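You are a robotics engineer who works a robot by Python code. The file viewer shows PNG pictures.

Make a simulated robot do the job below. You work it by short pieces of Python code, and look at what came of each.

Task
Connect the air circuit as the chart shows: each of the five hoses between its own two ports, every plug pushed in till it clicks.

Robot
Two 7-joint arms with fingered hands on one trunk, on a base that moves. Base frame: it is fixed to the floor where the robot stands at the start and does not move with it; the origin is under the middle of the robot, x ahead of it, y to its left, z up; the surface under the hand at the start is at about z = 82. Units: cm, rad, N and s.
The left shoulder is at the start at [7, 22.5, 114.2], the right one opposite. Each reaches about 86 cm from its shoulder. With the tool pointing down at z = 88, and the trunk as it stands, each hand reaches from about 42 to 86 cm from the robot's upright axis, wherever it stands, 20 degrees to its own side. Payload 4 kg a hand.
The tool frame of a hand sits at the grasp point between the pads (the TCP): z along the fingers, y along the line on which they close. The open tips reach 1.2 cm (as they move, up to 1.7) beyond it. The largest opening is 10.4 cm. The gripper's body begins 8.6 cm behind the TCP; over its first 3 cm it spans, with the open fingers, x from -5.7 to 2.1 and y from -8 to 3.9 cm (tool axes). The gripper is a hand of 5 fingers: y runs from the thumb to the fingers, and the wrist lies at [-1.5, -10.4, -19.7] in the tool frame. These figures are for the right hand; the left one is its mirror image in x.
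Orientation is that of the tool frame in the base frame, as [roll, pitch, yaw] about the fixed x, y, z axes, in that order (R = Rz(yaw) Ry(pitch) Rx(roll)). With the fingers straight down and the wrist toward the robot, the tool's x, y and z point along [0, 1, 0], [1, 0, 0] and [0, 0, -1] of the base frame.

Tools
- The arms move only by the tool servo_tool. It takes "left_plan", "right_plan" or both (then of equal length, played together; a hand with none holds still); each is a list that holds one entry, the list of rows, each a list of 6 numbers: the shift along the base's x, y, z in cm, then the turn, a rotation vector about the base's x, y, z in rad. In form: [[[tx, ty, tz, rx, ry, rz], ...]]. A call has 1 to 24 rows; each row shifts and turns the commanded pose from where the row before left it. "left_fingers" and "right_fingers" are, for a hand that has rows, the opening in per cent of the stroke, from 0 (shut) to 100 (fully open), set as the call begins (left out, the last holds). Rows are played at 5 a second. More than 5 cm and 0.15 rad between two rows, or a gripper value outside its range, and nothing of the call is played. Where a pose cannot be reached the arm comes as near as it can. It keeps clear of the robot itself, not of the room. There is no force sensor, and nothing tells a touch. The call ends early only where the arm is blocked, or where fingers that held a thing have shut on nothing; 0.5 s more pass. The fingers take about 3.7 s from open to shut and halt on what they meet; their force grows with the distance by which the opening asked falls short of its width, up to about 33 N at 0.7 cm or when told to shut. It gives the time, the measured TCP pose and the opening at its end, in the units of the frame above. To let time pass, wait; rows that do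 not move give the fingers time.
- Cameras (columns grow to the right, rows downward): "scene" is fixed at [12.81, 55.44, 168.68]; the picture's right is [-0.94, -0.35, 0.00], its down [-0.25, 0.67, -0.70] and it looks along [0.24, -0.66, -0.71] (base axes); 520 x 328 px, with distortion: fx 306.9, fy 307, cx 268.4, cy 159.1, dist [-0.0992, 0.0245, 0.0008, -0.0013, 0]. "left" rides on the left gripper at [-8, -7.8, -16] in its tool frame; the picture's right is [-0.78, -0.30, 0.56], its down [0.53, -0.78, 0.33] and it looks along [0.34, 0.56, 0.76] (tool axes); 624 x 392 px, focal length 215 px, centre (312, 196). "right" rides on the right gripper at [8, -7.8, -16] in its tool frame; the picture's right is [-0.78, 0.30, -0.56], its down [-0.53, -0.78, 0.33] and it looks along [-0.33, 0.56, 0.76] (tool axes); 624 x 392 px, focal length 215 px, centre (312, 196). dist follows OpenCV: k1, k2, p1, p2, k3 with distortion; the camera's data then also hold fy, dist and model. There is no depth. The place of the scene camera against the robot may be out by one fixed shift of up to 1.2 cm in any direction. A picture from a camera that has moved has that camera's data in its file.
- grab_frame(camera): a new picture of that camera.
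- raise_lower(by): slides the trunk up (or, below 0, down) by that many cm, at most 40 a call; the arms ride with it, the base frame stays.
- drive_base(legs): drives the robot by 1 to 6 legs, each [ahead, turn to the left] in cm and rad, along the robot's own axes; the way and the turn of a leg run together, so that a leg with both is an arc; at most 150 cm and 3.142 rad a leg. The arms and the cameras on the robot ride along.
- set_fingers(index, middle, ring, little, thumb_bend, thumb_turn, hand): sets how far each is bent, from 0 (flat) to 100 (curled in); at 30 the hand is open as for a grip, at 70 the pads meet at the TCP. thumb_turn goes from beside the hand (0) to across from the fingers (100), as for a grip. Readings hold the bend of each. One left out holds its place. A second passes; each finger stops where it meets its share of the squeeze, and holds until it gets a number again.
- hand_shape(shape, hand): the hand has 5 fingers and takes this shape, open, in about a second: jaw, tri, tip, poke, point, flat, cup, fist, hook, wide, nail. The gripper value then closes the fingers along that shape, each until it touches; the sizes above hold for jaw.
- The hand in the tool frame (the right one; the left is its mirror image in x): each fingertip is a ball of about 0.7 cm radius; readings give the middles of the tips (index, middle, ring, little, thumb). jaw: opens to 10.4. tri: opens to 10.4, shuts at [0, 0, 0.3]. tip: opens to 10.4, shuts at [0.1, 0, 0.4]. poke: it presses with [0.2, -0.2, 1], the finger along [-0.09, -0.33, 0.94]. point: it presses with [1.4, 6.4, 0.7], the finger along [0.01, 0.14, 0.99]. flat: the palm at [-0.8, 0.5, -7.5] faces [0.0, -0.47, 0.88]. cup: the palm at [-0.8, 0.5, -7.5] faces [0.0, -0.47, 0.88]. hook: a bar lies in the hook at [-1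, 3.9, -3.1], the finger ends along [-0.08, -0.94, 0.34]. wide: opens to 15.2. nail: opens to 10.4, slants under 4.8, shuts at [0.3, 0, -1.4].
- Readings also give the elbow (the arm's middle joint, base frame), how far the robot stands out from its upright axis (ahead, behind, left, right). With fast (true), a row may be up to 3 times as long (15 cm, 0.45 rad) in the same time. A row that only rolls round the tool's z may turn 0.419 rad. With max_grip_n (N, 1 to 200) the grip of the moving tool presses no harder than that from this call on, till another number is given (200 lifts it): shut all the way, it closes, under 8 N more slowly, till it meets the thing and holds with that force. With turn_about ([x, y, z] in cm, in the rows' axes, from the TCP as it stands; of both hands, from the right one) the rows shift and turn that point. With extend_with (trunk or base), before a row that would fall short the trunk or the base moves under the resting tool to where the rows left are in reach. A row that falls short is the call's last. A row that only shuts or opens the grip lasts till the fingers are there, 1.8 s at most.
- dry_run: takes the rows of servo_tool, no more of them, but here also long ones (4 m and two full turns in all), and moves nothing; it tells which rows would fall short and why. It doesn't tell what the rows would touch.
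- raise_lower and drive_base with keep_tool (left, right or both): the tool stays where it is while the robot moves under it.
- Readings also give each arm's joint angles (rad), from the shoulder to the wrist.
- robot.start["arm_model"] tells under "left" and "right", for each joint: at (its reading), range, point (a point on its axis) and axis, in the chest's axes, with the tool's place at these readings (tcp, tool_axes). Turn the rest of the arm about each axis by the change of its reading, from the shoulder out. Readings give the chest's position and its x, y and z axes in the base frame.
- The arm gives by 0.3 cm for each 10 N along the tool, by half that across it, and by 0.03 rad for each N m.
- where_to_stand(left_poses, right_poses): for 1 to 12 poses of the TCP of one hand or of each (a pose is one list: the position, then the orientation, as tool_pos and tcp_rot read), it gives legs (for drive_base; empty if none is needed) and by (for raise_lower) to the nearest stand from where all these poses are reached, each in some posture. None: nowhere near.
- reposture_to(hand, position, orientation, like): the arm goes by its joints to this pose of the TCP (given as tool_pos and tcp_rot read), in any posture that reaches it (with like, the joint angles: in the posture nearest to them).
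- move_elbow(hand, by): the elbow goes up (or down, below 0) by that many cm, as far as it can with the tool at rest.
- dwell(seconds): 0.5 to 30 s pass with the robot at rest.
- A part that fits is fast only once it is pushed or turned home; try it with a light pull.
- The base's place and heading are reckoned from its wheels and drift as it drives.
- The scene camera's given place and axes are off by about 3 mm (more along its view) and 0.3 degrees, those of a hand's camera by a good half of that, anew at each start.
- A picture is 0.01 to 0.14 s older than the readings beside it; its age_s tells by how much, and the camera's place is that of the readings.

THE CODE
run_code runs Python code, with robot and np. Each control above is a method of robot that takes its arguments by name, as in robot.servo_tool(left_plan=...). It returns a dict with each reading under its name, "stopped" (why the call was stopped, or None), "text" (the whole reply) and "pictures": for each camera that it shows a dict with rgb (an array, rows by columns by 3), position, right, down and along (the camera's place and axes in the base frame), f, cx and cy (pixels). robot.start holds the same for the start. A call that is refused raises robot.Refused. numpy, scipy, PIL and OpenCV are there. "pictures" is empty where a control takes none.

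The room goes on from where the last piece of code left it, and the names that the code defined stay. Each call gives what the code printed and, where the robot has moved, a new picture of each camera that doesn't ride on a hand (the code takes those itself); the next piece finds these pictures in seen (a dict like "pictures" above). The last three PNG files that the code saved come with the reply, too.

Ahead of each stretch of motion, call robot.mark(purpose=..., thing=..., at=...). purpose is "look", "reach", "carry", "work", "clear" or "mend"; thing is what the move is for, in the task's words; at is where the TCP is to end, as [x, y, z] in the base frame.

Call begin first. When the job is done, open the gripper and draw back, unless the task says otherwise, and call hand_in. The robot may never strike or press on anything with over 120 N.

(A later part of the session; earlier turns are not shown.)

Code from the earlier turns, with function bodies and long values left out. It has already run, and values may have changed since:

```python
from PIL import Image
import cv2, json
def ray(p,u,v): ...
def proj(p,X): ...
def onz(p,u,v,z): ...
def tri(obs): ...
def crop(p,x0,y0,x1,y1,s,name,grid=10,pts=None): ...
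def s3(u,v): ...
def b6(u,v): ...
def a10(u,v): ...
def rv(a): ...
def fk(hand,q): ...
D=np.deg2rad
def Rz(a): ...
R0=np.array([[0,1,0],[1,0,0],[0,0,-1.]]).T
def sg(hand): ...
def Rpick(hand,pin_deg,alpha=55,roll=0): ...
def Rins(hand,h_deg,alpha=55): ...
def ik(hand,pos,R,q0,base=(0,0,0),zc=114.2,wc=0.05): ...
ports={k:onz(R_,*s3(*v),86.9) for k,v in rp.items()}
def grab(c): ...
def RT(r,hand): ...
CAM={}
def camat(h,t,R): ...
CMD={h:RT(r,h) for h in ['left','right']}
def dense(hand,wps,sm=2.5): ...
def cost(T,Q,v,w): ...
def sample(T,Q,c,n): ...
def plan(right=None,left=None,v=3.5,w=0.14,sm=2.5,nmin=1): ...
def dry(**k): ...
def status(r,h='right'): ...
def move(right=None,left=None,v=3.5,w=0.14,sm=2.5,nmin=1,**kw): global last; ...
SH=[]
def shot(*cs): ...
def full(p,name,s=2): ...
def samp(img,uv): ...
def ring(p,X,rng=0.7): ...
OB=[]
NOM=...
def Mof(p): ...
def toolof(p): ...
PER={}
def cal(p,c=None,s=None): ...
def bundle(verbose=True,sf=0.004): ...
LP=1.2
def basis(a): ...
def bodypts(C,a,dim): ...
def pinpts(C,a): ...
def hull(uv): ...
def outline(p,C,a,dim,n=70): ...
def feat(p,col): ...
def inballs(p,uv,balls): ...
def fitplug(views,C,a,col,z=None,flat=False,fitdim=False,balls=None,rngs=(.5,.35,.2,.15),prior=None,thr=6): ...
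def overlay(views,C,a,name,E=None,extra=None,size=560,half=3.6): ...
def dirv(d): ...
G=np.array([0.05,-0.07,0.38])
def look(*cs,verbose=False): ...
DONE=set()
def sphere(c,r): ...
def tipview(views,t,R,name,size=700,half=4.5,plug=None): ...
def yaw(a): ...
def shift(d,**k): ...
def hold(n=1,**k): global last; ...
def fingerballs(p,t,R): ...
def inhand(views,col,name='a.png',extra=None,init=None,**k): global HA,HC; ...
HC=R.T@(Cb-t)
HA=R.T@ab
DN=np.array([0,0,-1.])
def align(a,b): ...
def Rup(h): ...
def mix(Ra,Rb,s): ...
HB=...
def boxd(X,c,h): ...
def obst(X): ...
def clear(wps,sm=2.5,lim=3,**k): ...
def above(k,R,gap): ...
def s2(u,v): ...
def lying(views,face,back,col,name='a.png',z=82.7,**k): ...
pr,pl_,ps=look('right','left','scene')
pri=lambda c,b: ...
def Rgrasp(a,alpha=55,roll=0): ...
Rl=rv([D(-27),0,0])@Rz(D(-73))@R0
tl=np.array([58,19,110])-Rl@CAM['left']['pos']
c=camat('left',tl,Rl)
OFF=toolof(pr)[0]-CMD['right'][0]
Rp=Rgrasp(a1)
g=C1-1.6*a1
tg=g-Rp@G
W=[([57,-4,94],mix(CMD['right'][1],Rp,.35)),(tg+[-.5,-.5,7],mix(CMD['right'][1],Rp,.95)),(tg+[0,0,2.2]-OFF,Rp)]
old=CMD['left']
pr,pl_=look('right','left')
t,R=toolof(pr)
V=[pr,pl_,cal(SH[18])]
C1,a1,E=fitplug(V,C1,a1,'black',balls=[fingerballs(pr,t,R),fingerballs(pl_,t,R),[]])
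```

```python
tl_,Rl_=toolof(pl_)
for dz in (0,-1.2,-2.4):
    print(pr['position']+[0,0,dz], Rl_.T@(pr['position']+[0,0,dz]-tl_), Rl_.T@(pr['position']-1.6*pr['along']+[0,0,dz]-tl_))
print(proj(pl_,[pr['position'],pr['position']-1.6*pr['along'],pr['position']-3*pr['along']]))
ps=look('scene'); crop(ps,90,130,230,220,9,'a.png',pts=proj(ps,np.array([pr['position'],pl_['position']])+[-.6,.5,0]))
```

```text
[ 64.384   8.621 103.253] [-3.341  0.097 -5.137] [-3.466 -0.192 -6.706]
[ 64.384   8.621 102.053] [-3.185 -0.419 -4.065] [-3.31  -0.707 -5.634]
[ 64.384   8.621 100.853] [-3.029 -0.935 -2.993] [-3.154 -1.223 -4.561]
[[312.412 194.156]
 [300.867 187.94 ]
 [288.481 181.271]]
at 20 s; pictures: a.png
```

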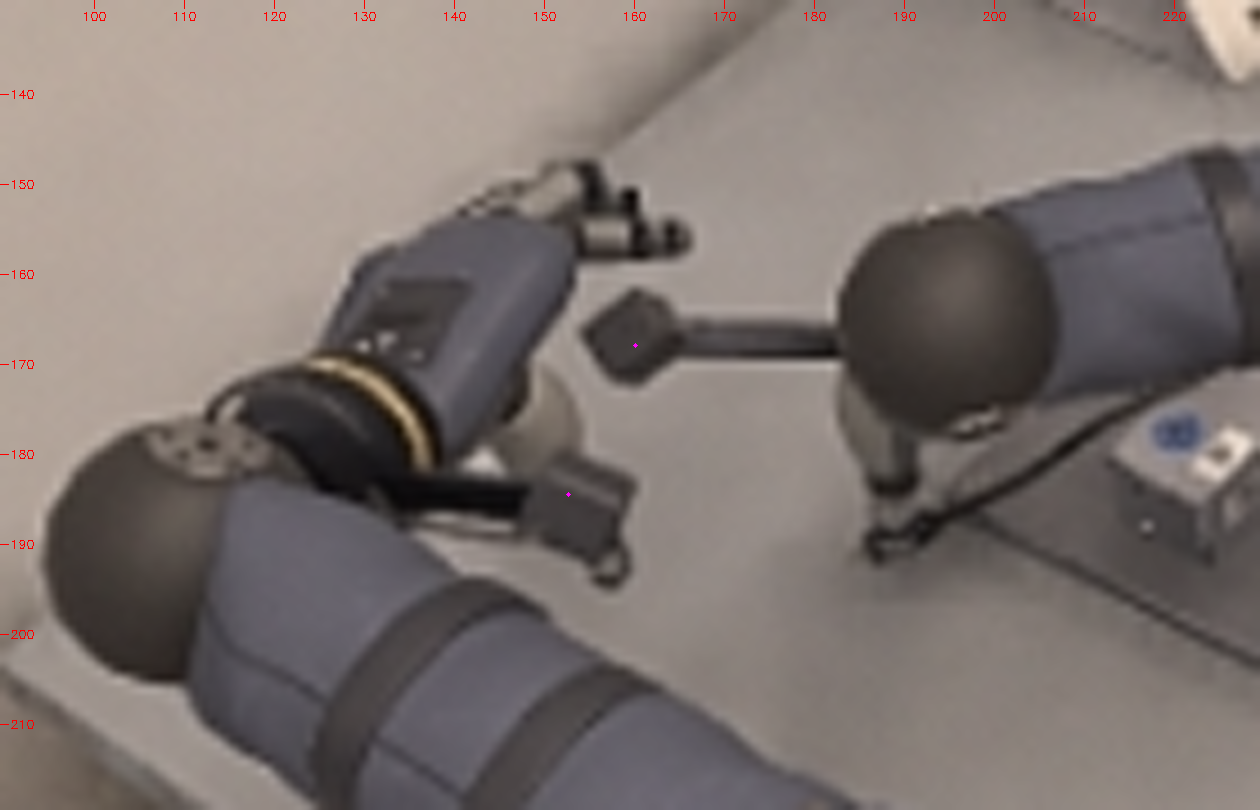

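```python
def goto_pinch(g,R,pr,**k):
    t,Rm=toolof(pr); dR=R@Rm.T; Rn=dR@CMD['right'][1]
    return move(right=[(CMD['right'][0]+(g-R@G)-t,Rn)],**k)
Rp=Rgrasp(a1); g=C1-1.6*a1
goto_pinch(g,Rp,pr,v=1.2,right_fingers=24)
pa,pb=look('right','left'); t,R=toolof(pa); print('pinch',t+R@G,'goal',g)
hold(1,right_fingers=0,max_grip_n=8)
pr,pl_=look('right','left'); t,R=toolof(pr)
inhand([pr,pl_],'black','a.png',init=(C1,a1)); tipview([pr,pl_],t,R,'b.png')
```

```text
t=20.9 stop=None right pos [63.87 -0.57 83.59] err [0.06 0.3  0.11] roterr [-0.002 -0.003  0.001] w 2.26 q [0.777, -0.103, -0.92, 1.018, -0.141, -1.536, 1.871] elbow [30.8, -17.45, 102.71] chest 125.39 tips [0.14, 1.76, 0.38] [0.06, -1.83, 0.29]
right 23 rings ['S', 'X', 'A'] raw [0.36 0.43] rms 0.09
pinch [64.064 -0.403 83.263] goal [64.056 -0.481 83.338]
t=22.2 stop=None right pos [63.89 -0.58 83.61] err [0.08 0.29 0.13] roterr [-0.003 -0.002  0.001] w 1.08 q [0.777, -0.103, -0.92, 1.018, -0.141, -1.538, 1.869] elbow [30.8, -17.45, 102.71] chest 125.38 tips [0.05, 1.31, 0.42] [-0.03, -1.33, 0.32]
right 25 rings ['S', 'X', 'A'] raw [0.3  0.47] rms 0.06
black face [65.07  0.57 82.86] axis [ 0.757  0.46  -0.463] yaw 31.3 n [24, 20] med 0.14 
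in tool: face [ 1.28 -0.34  1.12] axis [0.743 0.048 0.668] alpha 48.0 pinch behind face 1.4 off [-0.19  0.33  0.19] | tip [65.98  1.12 82.3 ]
at 22 s; pictures: scene, a.png, b.png
```

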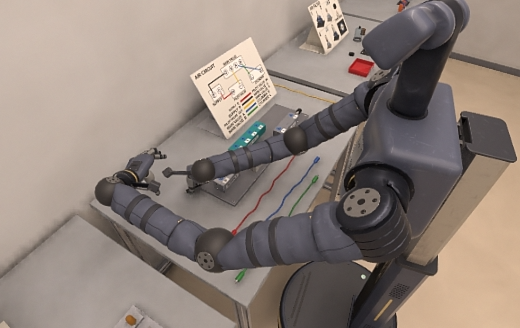

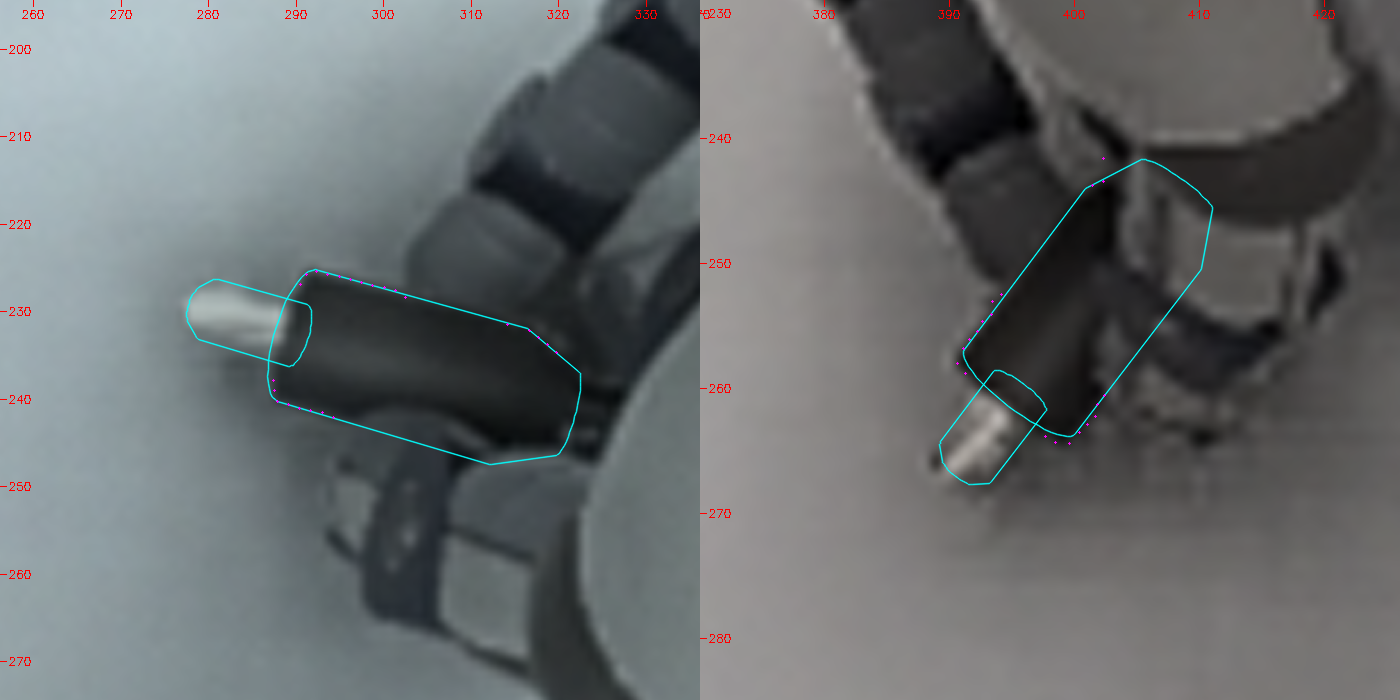

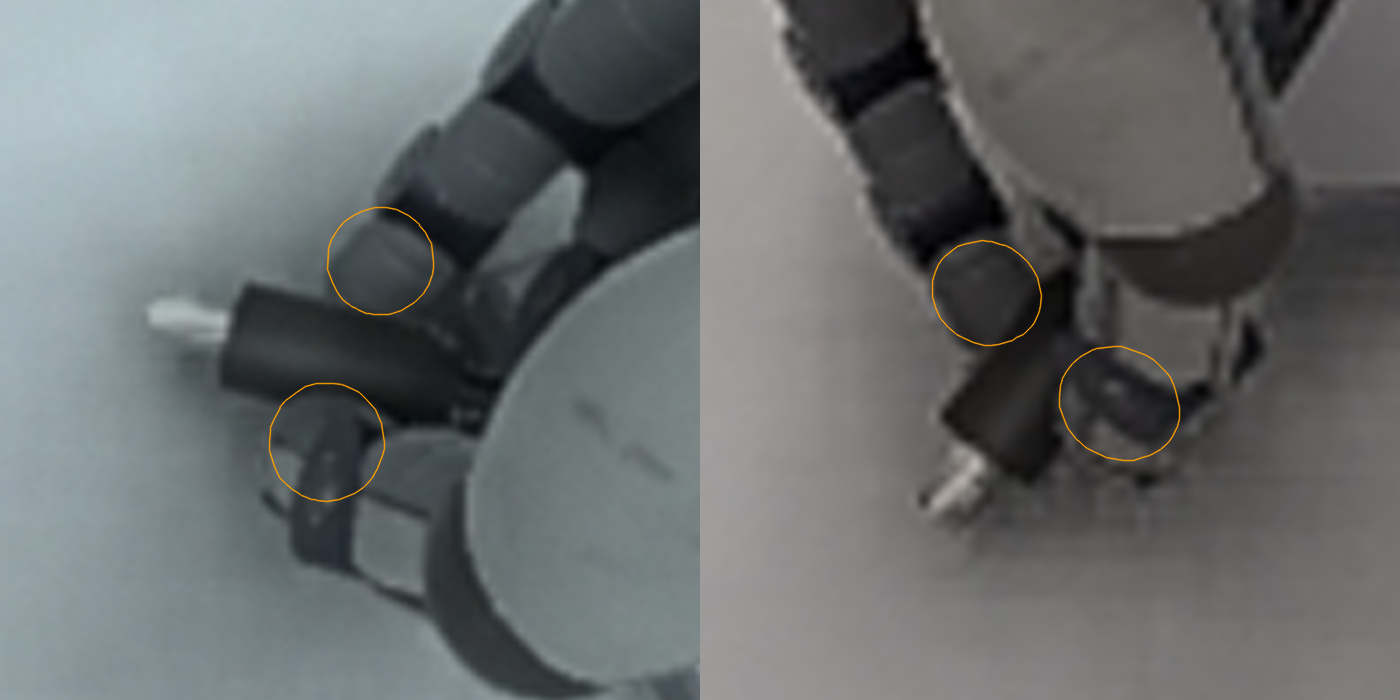

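```python
def nominal(al=55,d=1.6):
    global HA,HC
    HA=np.array([np.sin(D(al)),0,np.cos(D(al))]); HC=G+d*HA
nominal(53,1.55)
def clear(wps,sm=2.5,lim=3,need=None):
    rows,Ts,Qs=plan(right=wps,v=1,w=.05,sm=sm)['right']; best={}
    for n,c,r in HB:
        for k,d in obst(Ts+Qs.apply(c)).items():
            if k not in best or d.min()-r<best[k][0]: best[k]=(round(float(d.min()-r),1),n,round(float(d.argmin()/len(d)),2))
    print('clearance',{k:v for k,v in best.items() if v[0]<lim})
    if need is not None: assert all(v[0]>=need or v[2]<.03 for v in best.values()),'too close'
def handprior(t,R):
    def f(c,b):
        hc=R.T@(c-t); ha=R.T@b; d=G-hc; off=d-(d@ha)*ha
        return np.r_[[off[1]/.12]*3,off/.3]
    return f
Ri=Rup(0); Rc=CMD['right'][1]; OFF=np.array([0.05,.35,.15]); t0=CMD['right'][0]
W=[(t0+[-1.2,-1.2,2.5],mix(Rc,Ri,.03)),([59,-3.5,92],mix(Rc,Ri,.45)),(above('P',Ri,3.5)+[.7,.5,0],mix(Rc,Ri,.95)),(above('P',Ri,1.0),Ri)]
clear(W,sm=1.5,need=.3)
move(right=W,sm=1.5)
pr,pl_=look('right','left'); C,a,t,R=inhand([pr,pl_],'black','a.png',extra=ports['P'],prior=handprior(*toolof(pr))); full(pl_,'b.png'); full(pr,'c.png')
```

```text
clearance {'table': (0.4, 'tips', 0.0), 'supply': (2.4, 'curl', 0.05), 'left': (2.1, 'cam', 0.0)}
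t=26.9 stop=None right pos [54.18 -6.3  91.05] err [0.23 0.15 0.02] roterr [0.003 0.    0.003] w 1.07 q [1.248, 0.763, -1.883, 1.96, -0.112, -0.52, 0.339] elbow [30.85, -43.9, 116.84] chest 125.18 tips [0.05, 1.31, 0.42] [0.16, -1.27, 0.26]
left 28 rings ['P', 'S'] raw [0.92 0.1 ] rms 0.11
black face [54.41 -6.21 89.28] axis [ 0.025  0.076 -0.997] yaw 72.1 n [23, 8] med 0.15 
in tool: face [ 1.27 -0.07  1.34] axis [0.78  0.072 0.622] alpha 51.4 pinch behind face 1.55 off [-0.01  0.11  0.01] | tip [54.44 -6.12 88.08]
at 27 s; pictures: scene, a.png, b.png, c.png
```

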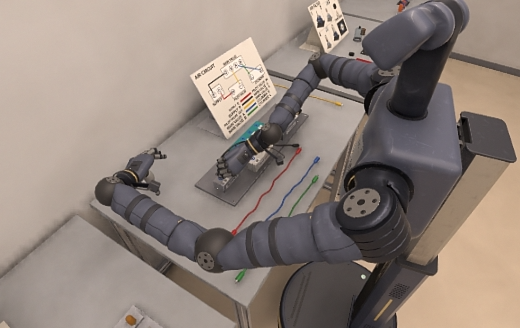

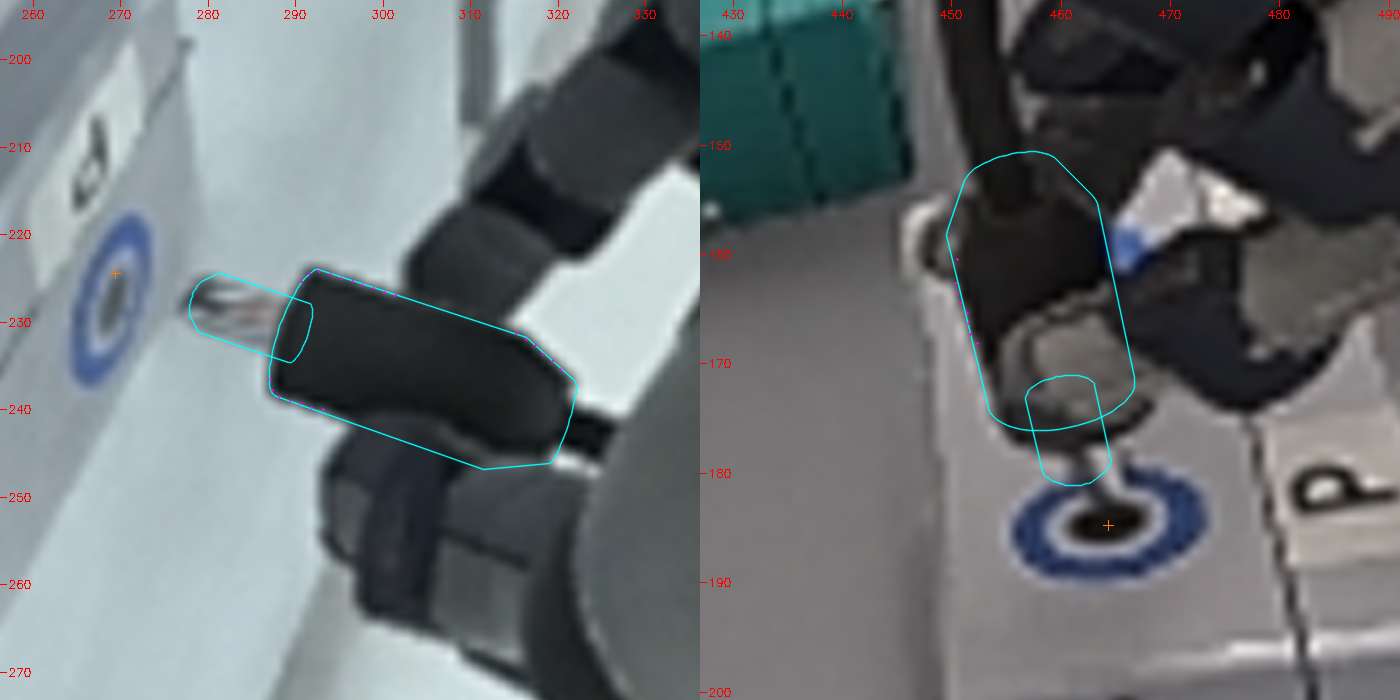

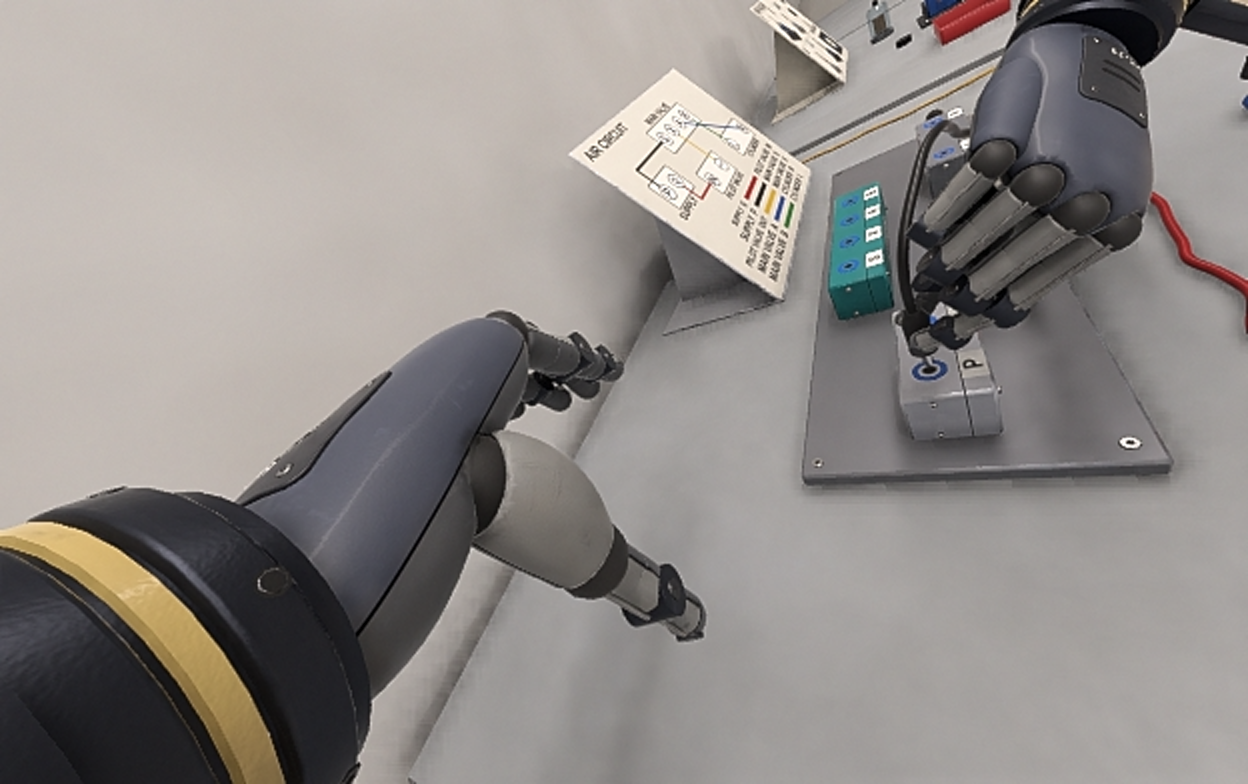

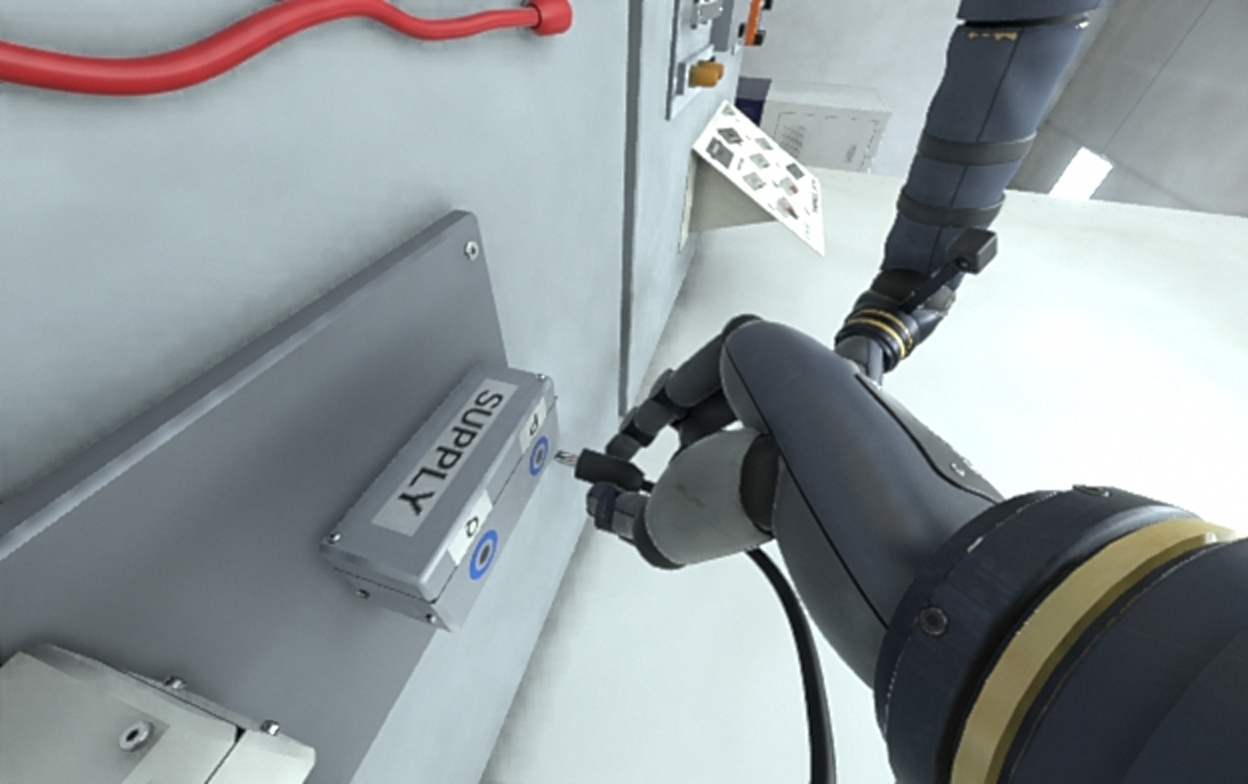

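```python
def addrings(i,ks,rng=.7):
    c=cal(SH[i])
    for k in ks:
        o=ring(c,ports[k],rng); print(i,k,o[0].round(2),round(o[1]),(proj(c,ports[k])-o[0]).round(2)); OB.append((i,k,o[0]))
addrings(27,['P','Q']); addrings(17,['P']); addrings(28,['P','S','X','A','B','L'],.35)
for i in (6,10,12,13,23): OB+=SH[i]['ob']
for i,p in enumerate(SH):
    if i not in {j for j,_,_ in OB}: PER.pop(id(p),None)
bundle(2)
pr,pl_=cal(SH[27]),cal(SH[28])
nominal(53,1.55)
C,a,t,R=inhand([pr,pl_],'black','a.png',extra=ports['P']); tipview([pr,pl_],t,R,'b.png')
```

```text
27 P [269.16 227.73] 20 [ 0.2  -3.25]
27 Q [241.71 276.75] 43 [ 0.1  -3.73]
17 P [262.77 235.46] 24 [-0.79 -2.29]
28 P [464.23 184.56] 22 [0.09 0.17]
28 S [423.66 132.61] 18 [ 0.03 -0.12]
28 X [424.07 120.19] 12 [ 0.03 -0.15]
28 A [424.32 109.52] 10 [ 0.06 -0.21]
28 B [424.55 100.08] 8 [ 0.1  -0.23]
28 L [471.44  75.92] 10 [ 0.15 -0.22]
{'P': [54.36, -6.25, 87.3], 'Q': [53.49, -11.18, 87.3], 'S': [56.43, -23.4, 87.3], 'X': [55.56, -28.34, 87.3], 'A': [54.69, -33.27, 87.3], 'B': [53.82, -38.21, 87.3], 'IN': [47.68, -19.32, 87.3], 'OUT': [46.3, -27.22, 87.3], 'L': [44.12, -39.58, 87.3], 'R': [42.2, -50.43, 87.3]}
{'left': [0.04, -0.05, 0.05, -2.11, -0.42, -1.9, 1.33], 'right': [-0.07, -0.09, -0.15, -1.09, -1.8, 1.95, -3.78], 'scene': [0.0, -0.0, -0.0, -0.0, -0.0, 0.0, 0.0]}
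1 left rms 0.04 [-0.01 -0.05  0.02 -0.47  0.1   0.19]
2 right rms 0.06 [ 0.01  0.04 -0.01  0.49  0.   -0.23]
3 right rms 0.1 [ 0.02  0.05 -0.02 -0.2   0.07  0.91]
4 left rms 0.05 [ 0.1  -0.05 -0.    0.06 -0.62  0.57]
6 right rms 0.03 [-0.05 -0.03 -0.07 -0.21  0.59 -0.11]
10 right rms 0.06 [ 0.03 -0.04  0.11  0.45 -0.61 -1.  ]
12 right rms 0.06 [-0.06  0.01  0.02 -0.29  0.11  0.38]
13 left rms 0.05 [-0.04  0.02 -0.03  0.33  0.24  0.2 ]
17 right rms 0.02 [-0.   -0.02 -0.02 -0.06  0.09 -0.12]
23 right rms 0.04 [ 0.01  0.01 -0.02  0.11 -0.04 -0.05]
27 right rms 0.03 [-0.01  0.05  0.03  0.12 -0.12  0.28]
28 left rms 0.04 [ 0.    0.02  0.01 -0.23 -0.02 -0.51]
black face [54.44 -6.   89.31] axis [-0.025  0.05  -0.998] yaw 116.7 n [23, 15] med 0.08 
in tool: face [1.23 0.14 1.34] axis [0.811 0.046 0.583] alpha 54.3 pinch behind face 1.53 off [ 0.06 -0.13 -0.07] | tip [54.41 -5.94 88.11]
at 27 s; pictures: a.png, b.png
```

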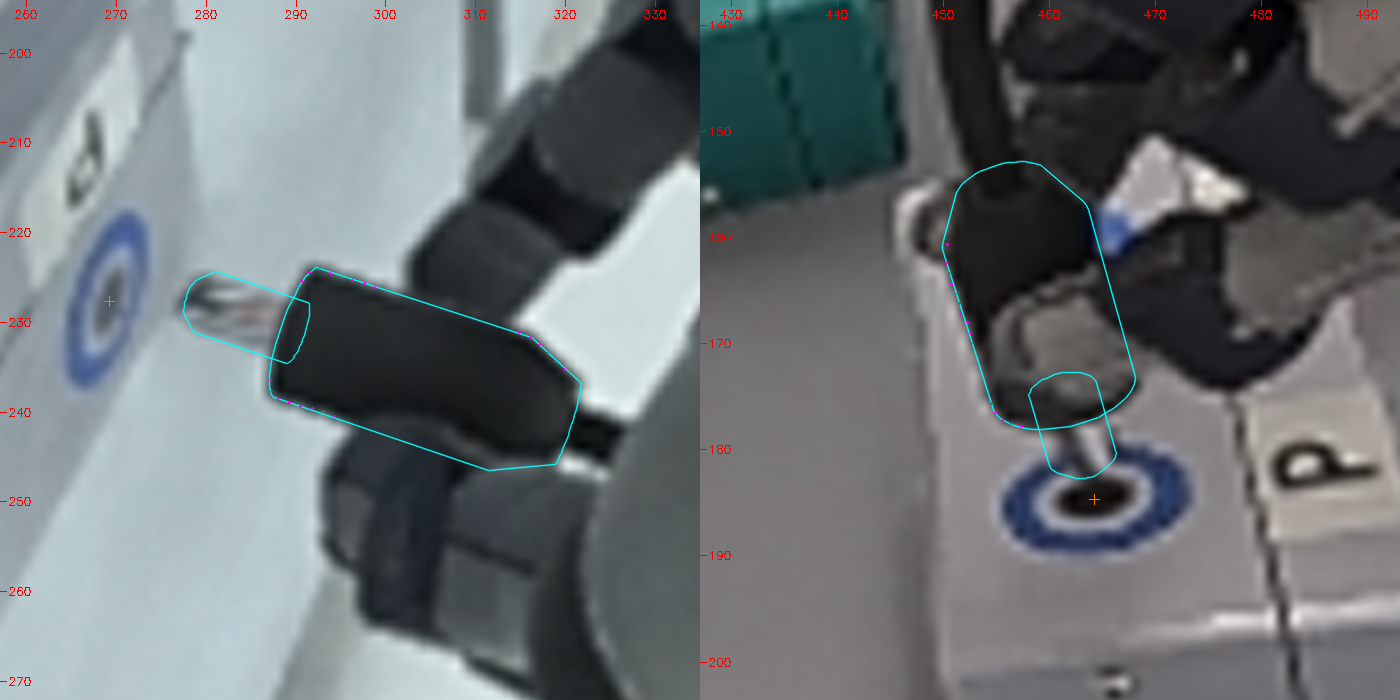

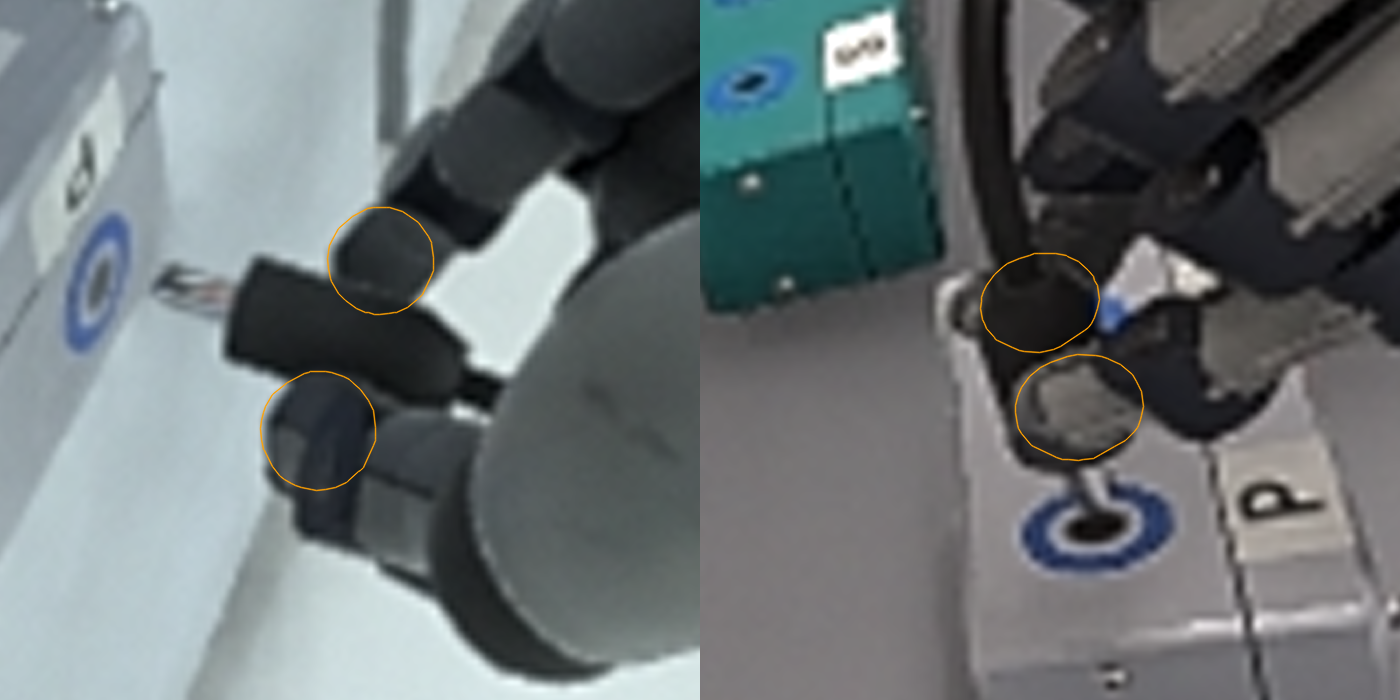

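```python
def toolof(p):
    p=p.get('raw',p); n=NOM[p['cam']]; s=PER.get(id(p),np.zeros(6)); R=rv(s[3:])@Mof(p)@n['M'].T; return p['position']+s[:3]-R@n['pos'],R
def leadin(k,C,a,pr,gaps=(.25,-.4),rot=1.,**kw):
    t,R=toolof(pr); tip=C+a*LP; dR=mix(np.eye(3),align(a,DN),rot); tc,Rc=CMD['right']
    W=[(tc+(ports[k]+[0,0,g]+dR@(t-tip))-t,dR@Rc) for g in gaps]
    return move(right=W,v=.35,sm=0,**kw)
def check(k,col,name='a.png',pri=False,**kw):
    global pr,pl_,C,a,t,R
    pr,pl_=look('right','left'); C,a,t,R=inhand([pr,pl_],col,name,extra=ports[k],prior=handprior(*toolof(pr)) if pri else None,**kw)
    print('>> tip-port',(C+a*LP-ports[k]).round(2),'face gap',(C[2]-ports[k][2]).round(2),'tilt',np.degrees(a[:2]).round(1),'tool-cmd',(t-CMD['right'][0]).round(2))
C,a,t,R=inhand([pr,pl_],'black','a.png',extra=ports['P'],init=(C,a))
robot.mark(purpose='work',thing='push black plug into supply P',at=(ports['P']+[-.3,0,1.8]).tolist())
leadin('P',C,a,pr)
DONE.add('P'); check('P','black')
```

```text
black face [54.45 -6.   89.31] axis [-0.016  0.058 -0.998] yaw 105.6 n [22, 17] med 0.1 
in tool: face [1.24 0.08 1.38] axis [0.806 0.054 0.59 ] alpha 53.8 pinch behind face 1.56 off [ 0.06 -0.07 -0.08] | tip [54.43 -5.93 88.12]
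t=28.7 stop=None right pos [53.99 -6.28 90.09] err [0.16 0.32 0.27] roterr [-0.001 -0.     0.004] w 1.07 q [1.26, 0.731, -1.929, 1.953, -0.124, -0.571, 0.325] elbow [31.44, -43.24, 116.69] chest 125.33 tips [0.05, 1.31, 0.42] [0.16, -1.27, 0.26]
black face [54.38 -6.25 88.32] axis [ 0.095  0.03  -0.995] yaw 17.7 n [22, 12] med 0.06 
in tool: face [1.19 0.06 1.31] axis [0.746 0.085 0.661] alpha 48.5 pinch behind face 1.48 off [-0.04 -0.01  0.05] | tip [54.5  -6.21 87.13]
>> tip-port [ 0.13  0.04 -0.18] face gap 1.02 tilt [5.4 1.7] tool-cmd [0.19 0.38 0.24]
at 29 s; pictures: scene, a.png
```

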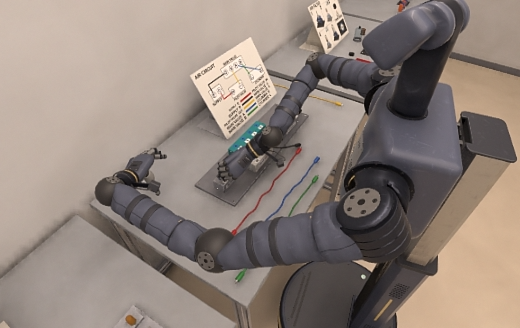

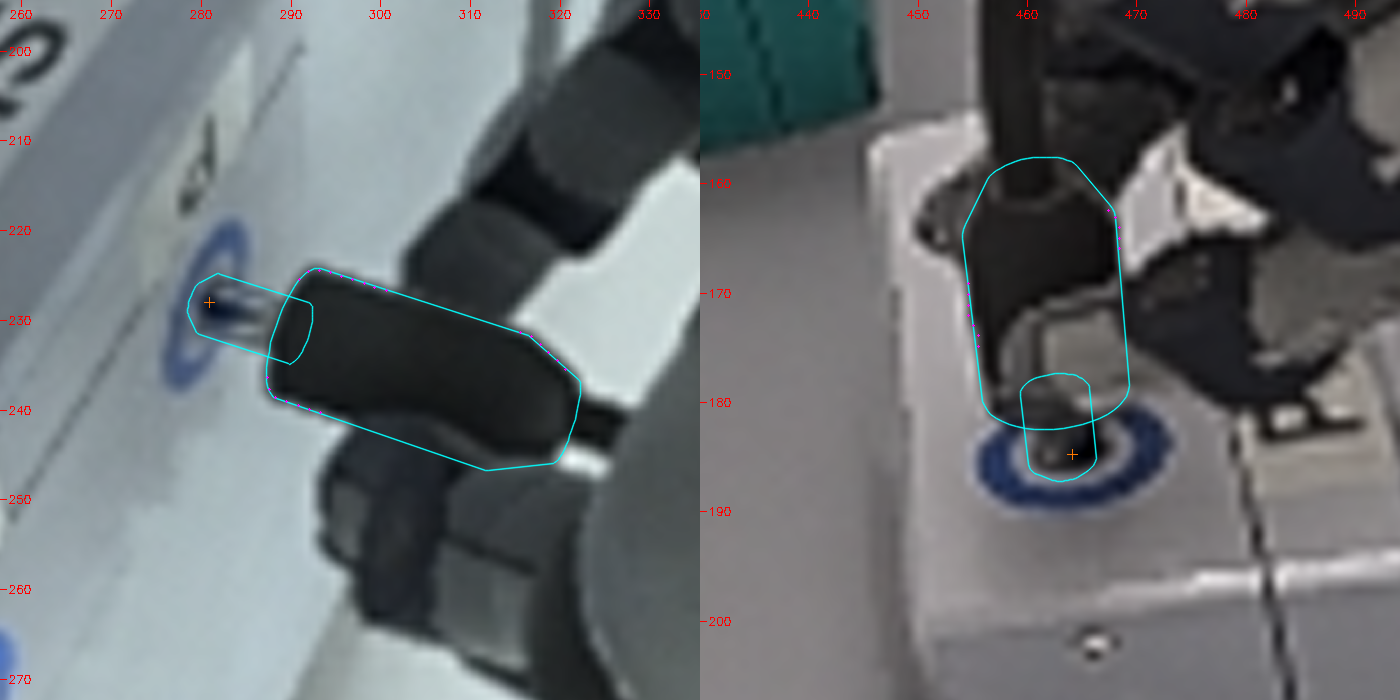

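```python
def zoom(views,X,name,half=1.8,size=520,gain=1.6,up=True):
    ims=[]
    for p in views:
        d=X-p['position']; d/=np.linalg.norm(d); r_=np.cross(d,[0,0,1.]); r_/=np.linalg.norm(r_); dn=np.cross(d,r_)
        s=np.linspace(-half,half,size); Y=X+s[None,:,None]*r_+s[:,None,None]*dn
        uv=proj(p,Y.reshape(-1,3)).reshape(size,size,2).astype(np.float32)
        im=cv2.remap(p['rgb'],uv[...,0],uv[...,1],cv2.INTER_CUBIC); im=(255*(im/255.)**(1/gain)).astype(np.uint8)
        for m in np.arange(-int(half*2),int(half*2)+1)/2:
            x=int((m+half)/(2*half)*size); l=14 if m==0 else 6; cv2.line(im,(x,size-l),(x,size),(255,0,0)); cv2.line(im,(x,0),(x,l),(255,0,0)); cv2.line(im,(0,x),(l,x),(255,0,0))
        ims.append(im)
    Image.fromarray(np.hstack(ims)).save(name)
zoom([cal(SH[27]),pr,cal(SH[4])],ports['P']+[0,0,1],'a.png',2.2)
zoom([cal(SH[28]),pl_,cal(SH[1])],ports['P']+[0,0,1],'b.png',2.2)
print(toolof(SH[27])[0],toolof(pr)[0])
ps=look('scene'); crop(ps,190,80,330,210,8,'c.png')
```

```text
[54.103 -6.085 91.134] [54.025 -6.214 90.06 ]
at 30 s; pictures: a.png, b.png, c.png
```

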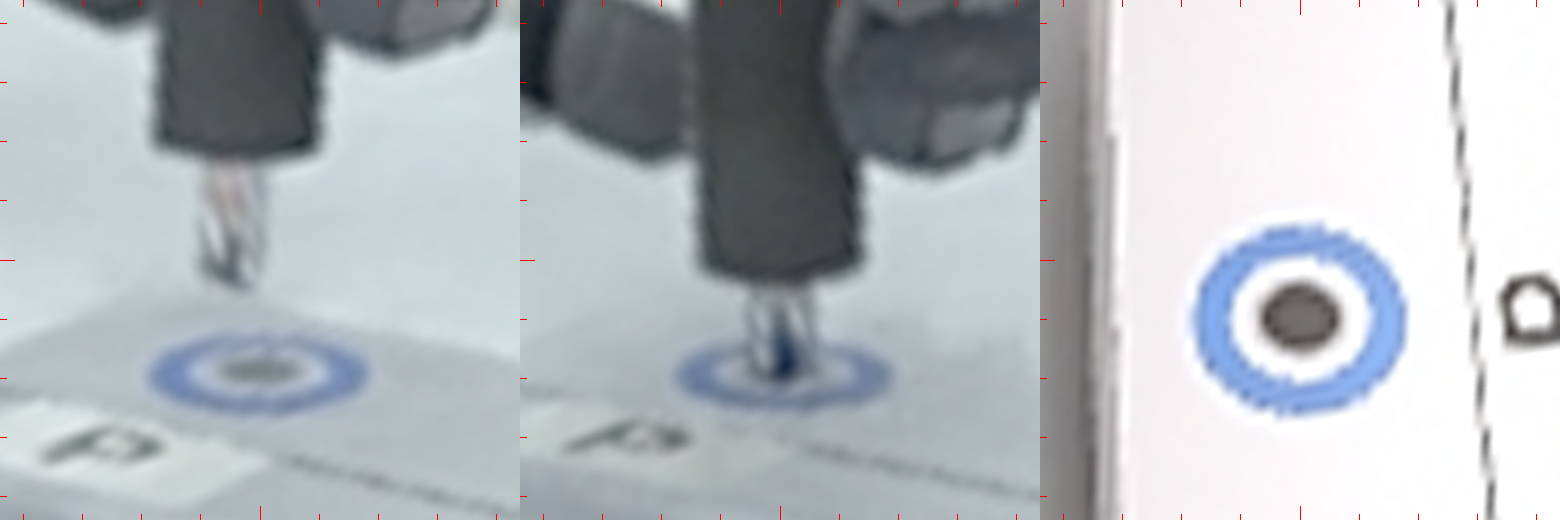

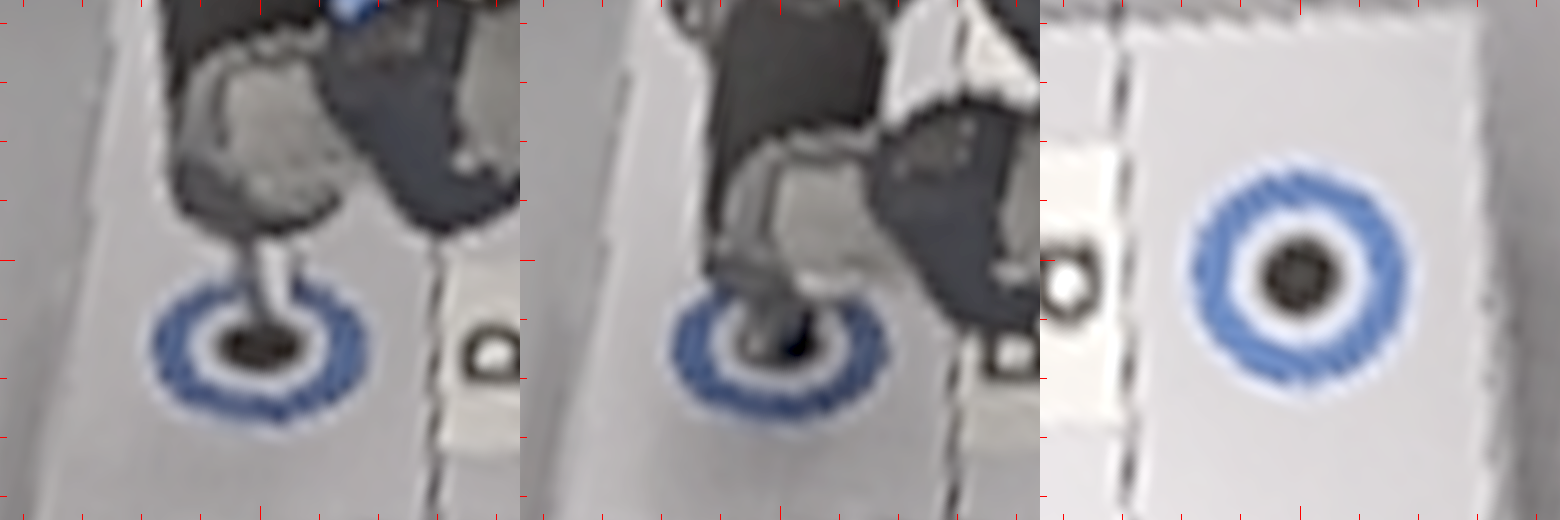

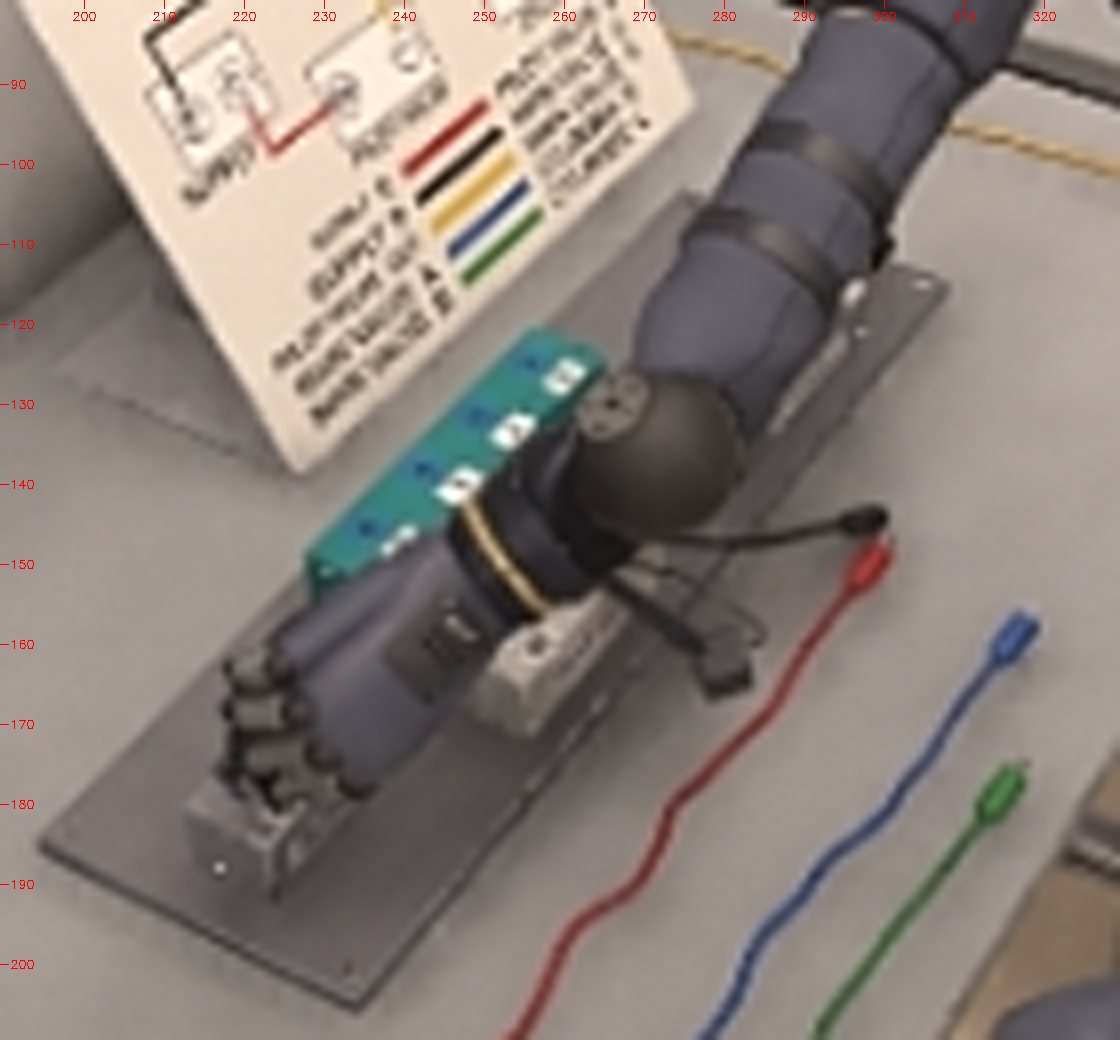

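```python
shift([0.06,0,-.55],v=.28,right_fingers=0,max_grip_n=14)
check('P','black'); zoom([pr,pl_],ports['P']+[0,0,1],'b.png',2.4,700)
```

```text
t=30.7 stop=None right pos [53.9  -6.36 89.62] err [0.01 0.24 0.35] roterr [0.006 0.    0.006] w 1.07 q [1.243, 0.731, -1.922, 1.943, -0.14, -0.564, 0.328] elbow [31.41, -43.16, 116.4] chest 125.32 tips [0.26, 1.19, 0.38] [-0.09, -1.22, 0.2]
black face [54.34 -6.29 87.92] axis [ 0.085 -0.027 -0.996] yaw -17.9 n [22, 23] med 0.09 
in tool: face [1.02 0.05 1.33] axis [0.754 0.026 0.656] alpha 49.0 pinch behind face 1.36 off [ 0.05 -0.09 -0.06] | tip [54.44 -6.32 86.72]
>> tip-port [ 0.07 -0.07 -0.58] face gap 0.61 tilt [ 4.9 -1.6] tool-cmd [-0.03  0.34  0.26]
at 31 s; pictures: scene, a.png, b.png
```

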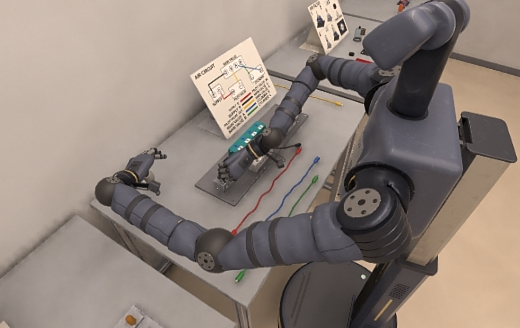

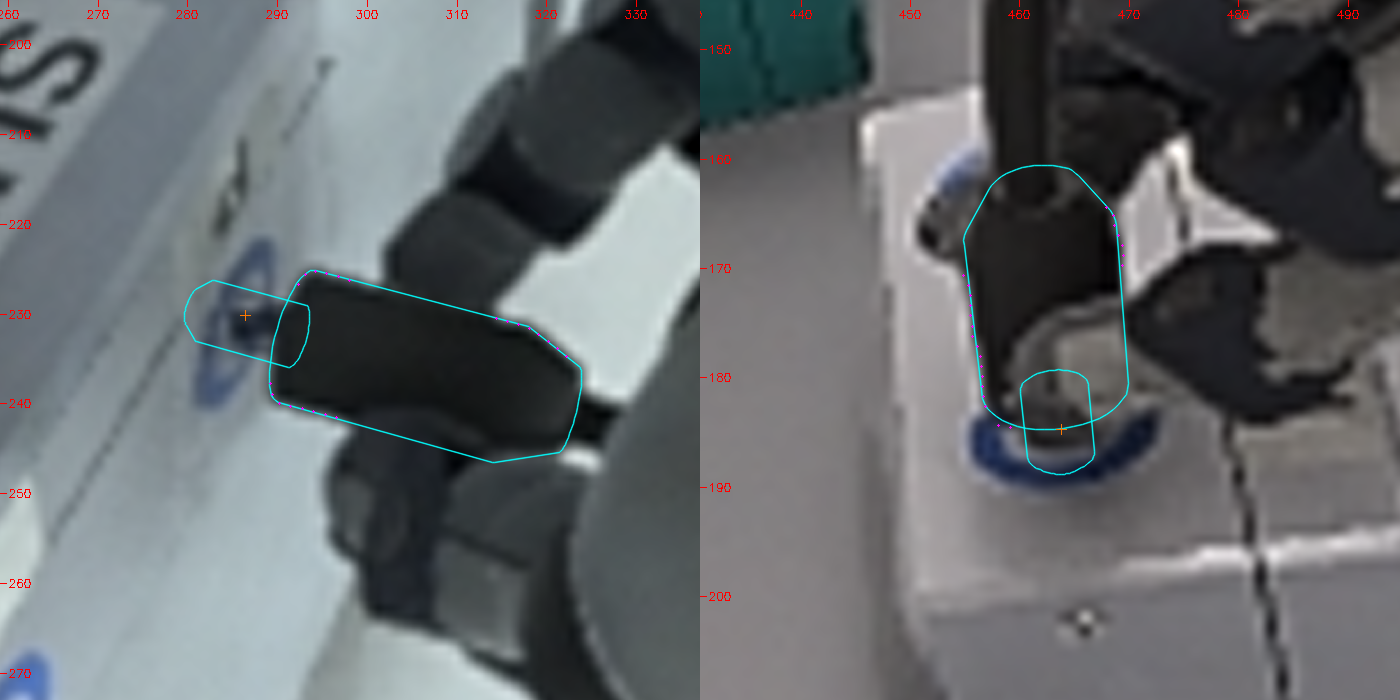

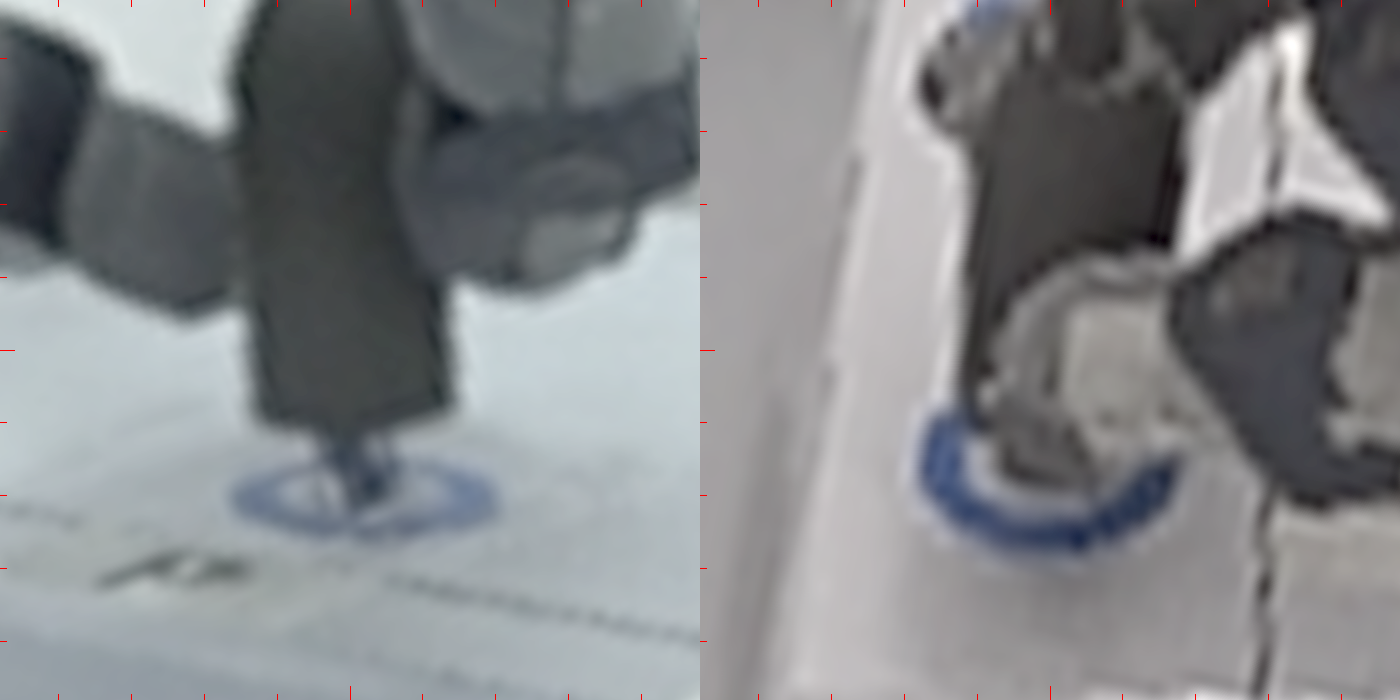

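```python
shift([0.22,-0.03,-.9],v=.3,right_fingers=0,max_grip_n=22)
check('P','black'); zoom([pr,pl_],ports['P']+[0,0,1],'b.png',2.4,700)
```

```text
t=32.3 stop=None right pos [53.99 -6.3  89.27] err [-0.12  0.33  0.9 ] roterr [ 0.007 -0.008  0.007] w 0.86 q [1.222, 0.726, -1.911, 1.923, -0.164, -0.555, 0.333] elbow [30.93, -42.77, 115.54] chest 125.28 tips [0.02, 1.09, 0.45] [-0.28, -1.19, 0.27]
black face [54.28 -6.17 87.79] axis [ 0.012 -0.059 -0.998] yaw -78.1 n [20, 15] med 0.12 
in tool: face [ 0.92 -0.06  1.03] axis [ 0.805 -0.01   0.593] alpha 53.6 pinch behind face 1.08 off [ 0.01 -0.02 -0.01] | tip [54.3  -6.24 86.59]
>> tip-port [-0.06  0.01 -0.71] face gap 0.49 tilt [ 0.7 -3.4] tool-cmd [-0.13  0.59  0.76]
at 32 s; pictures: scene, a.png, b.png
```

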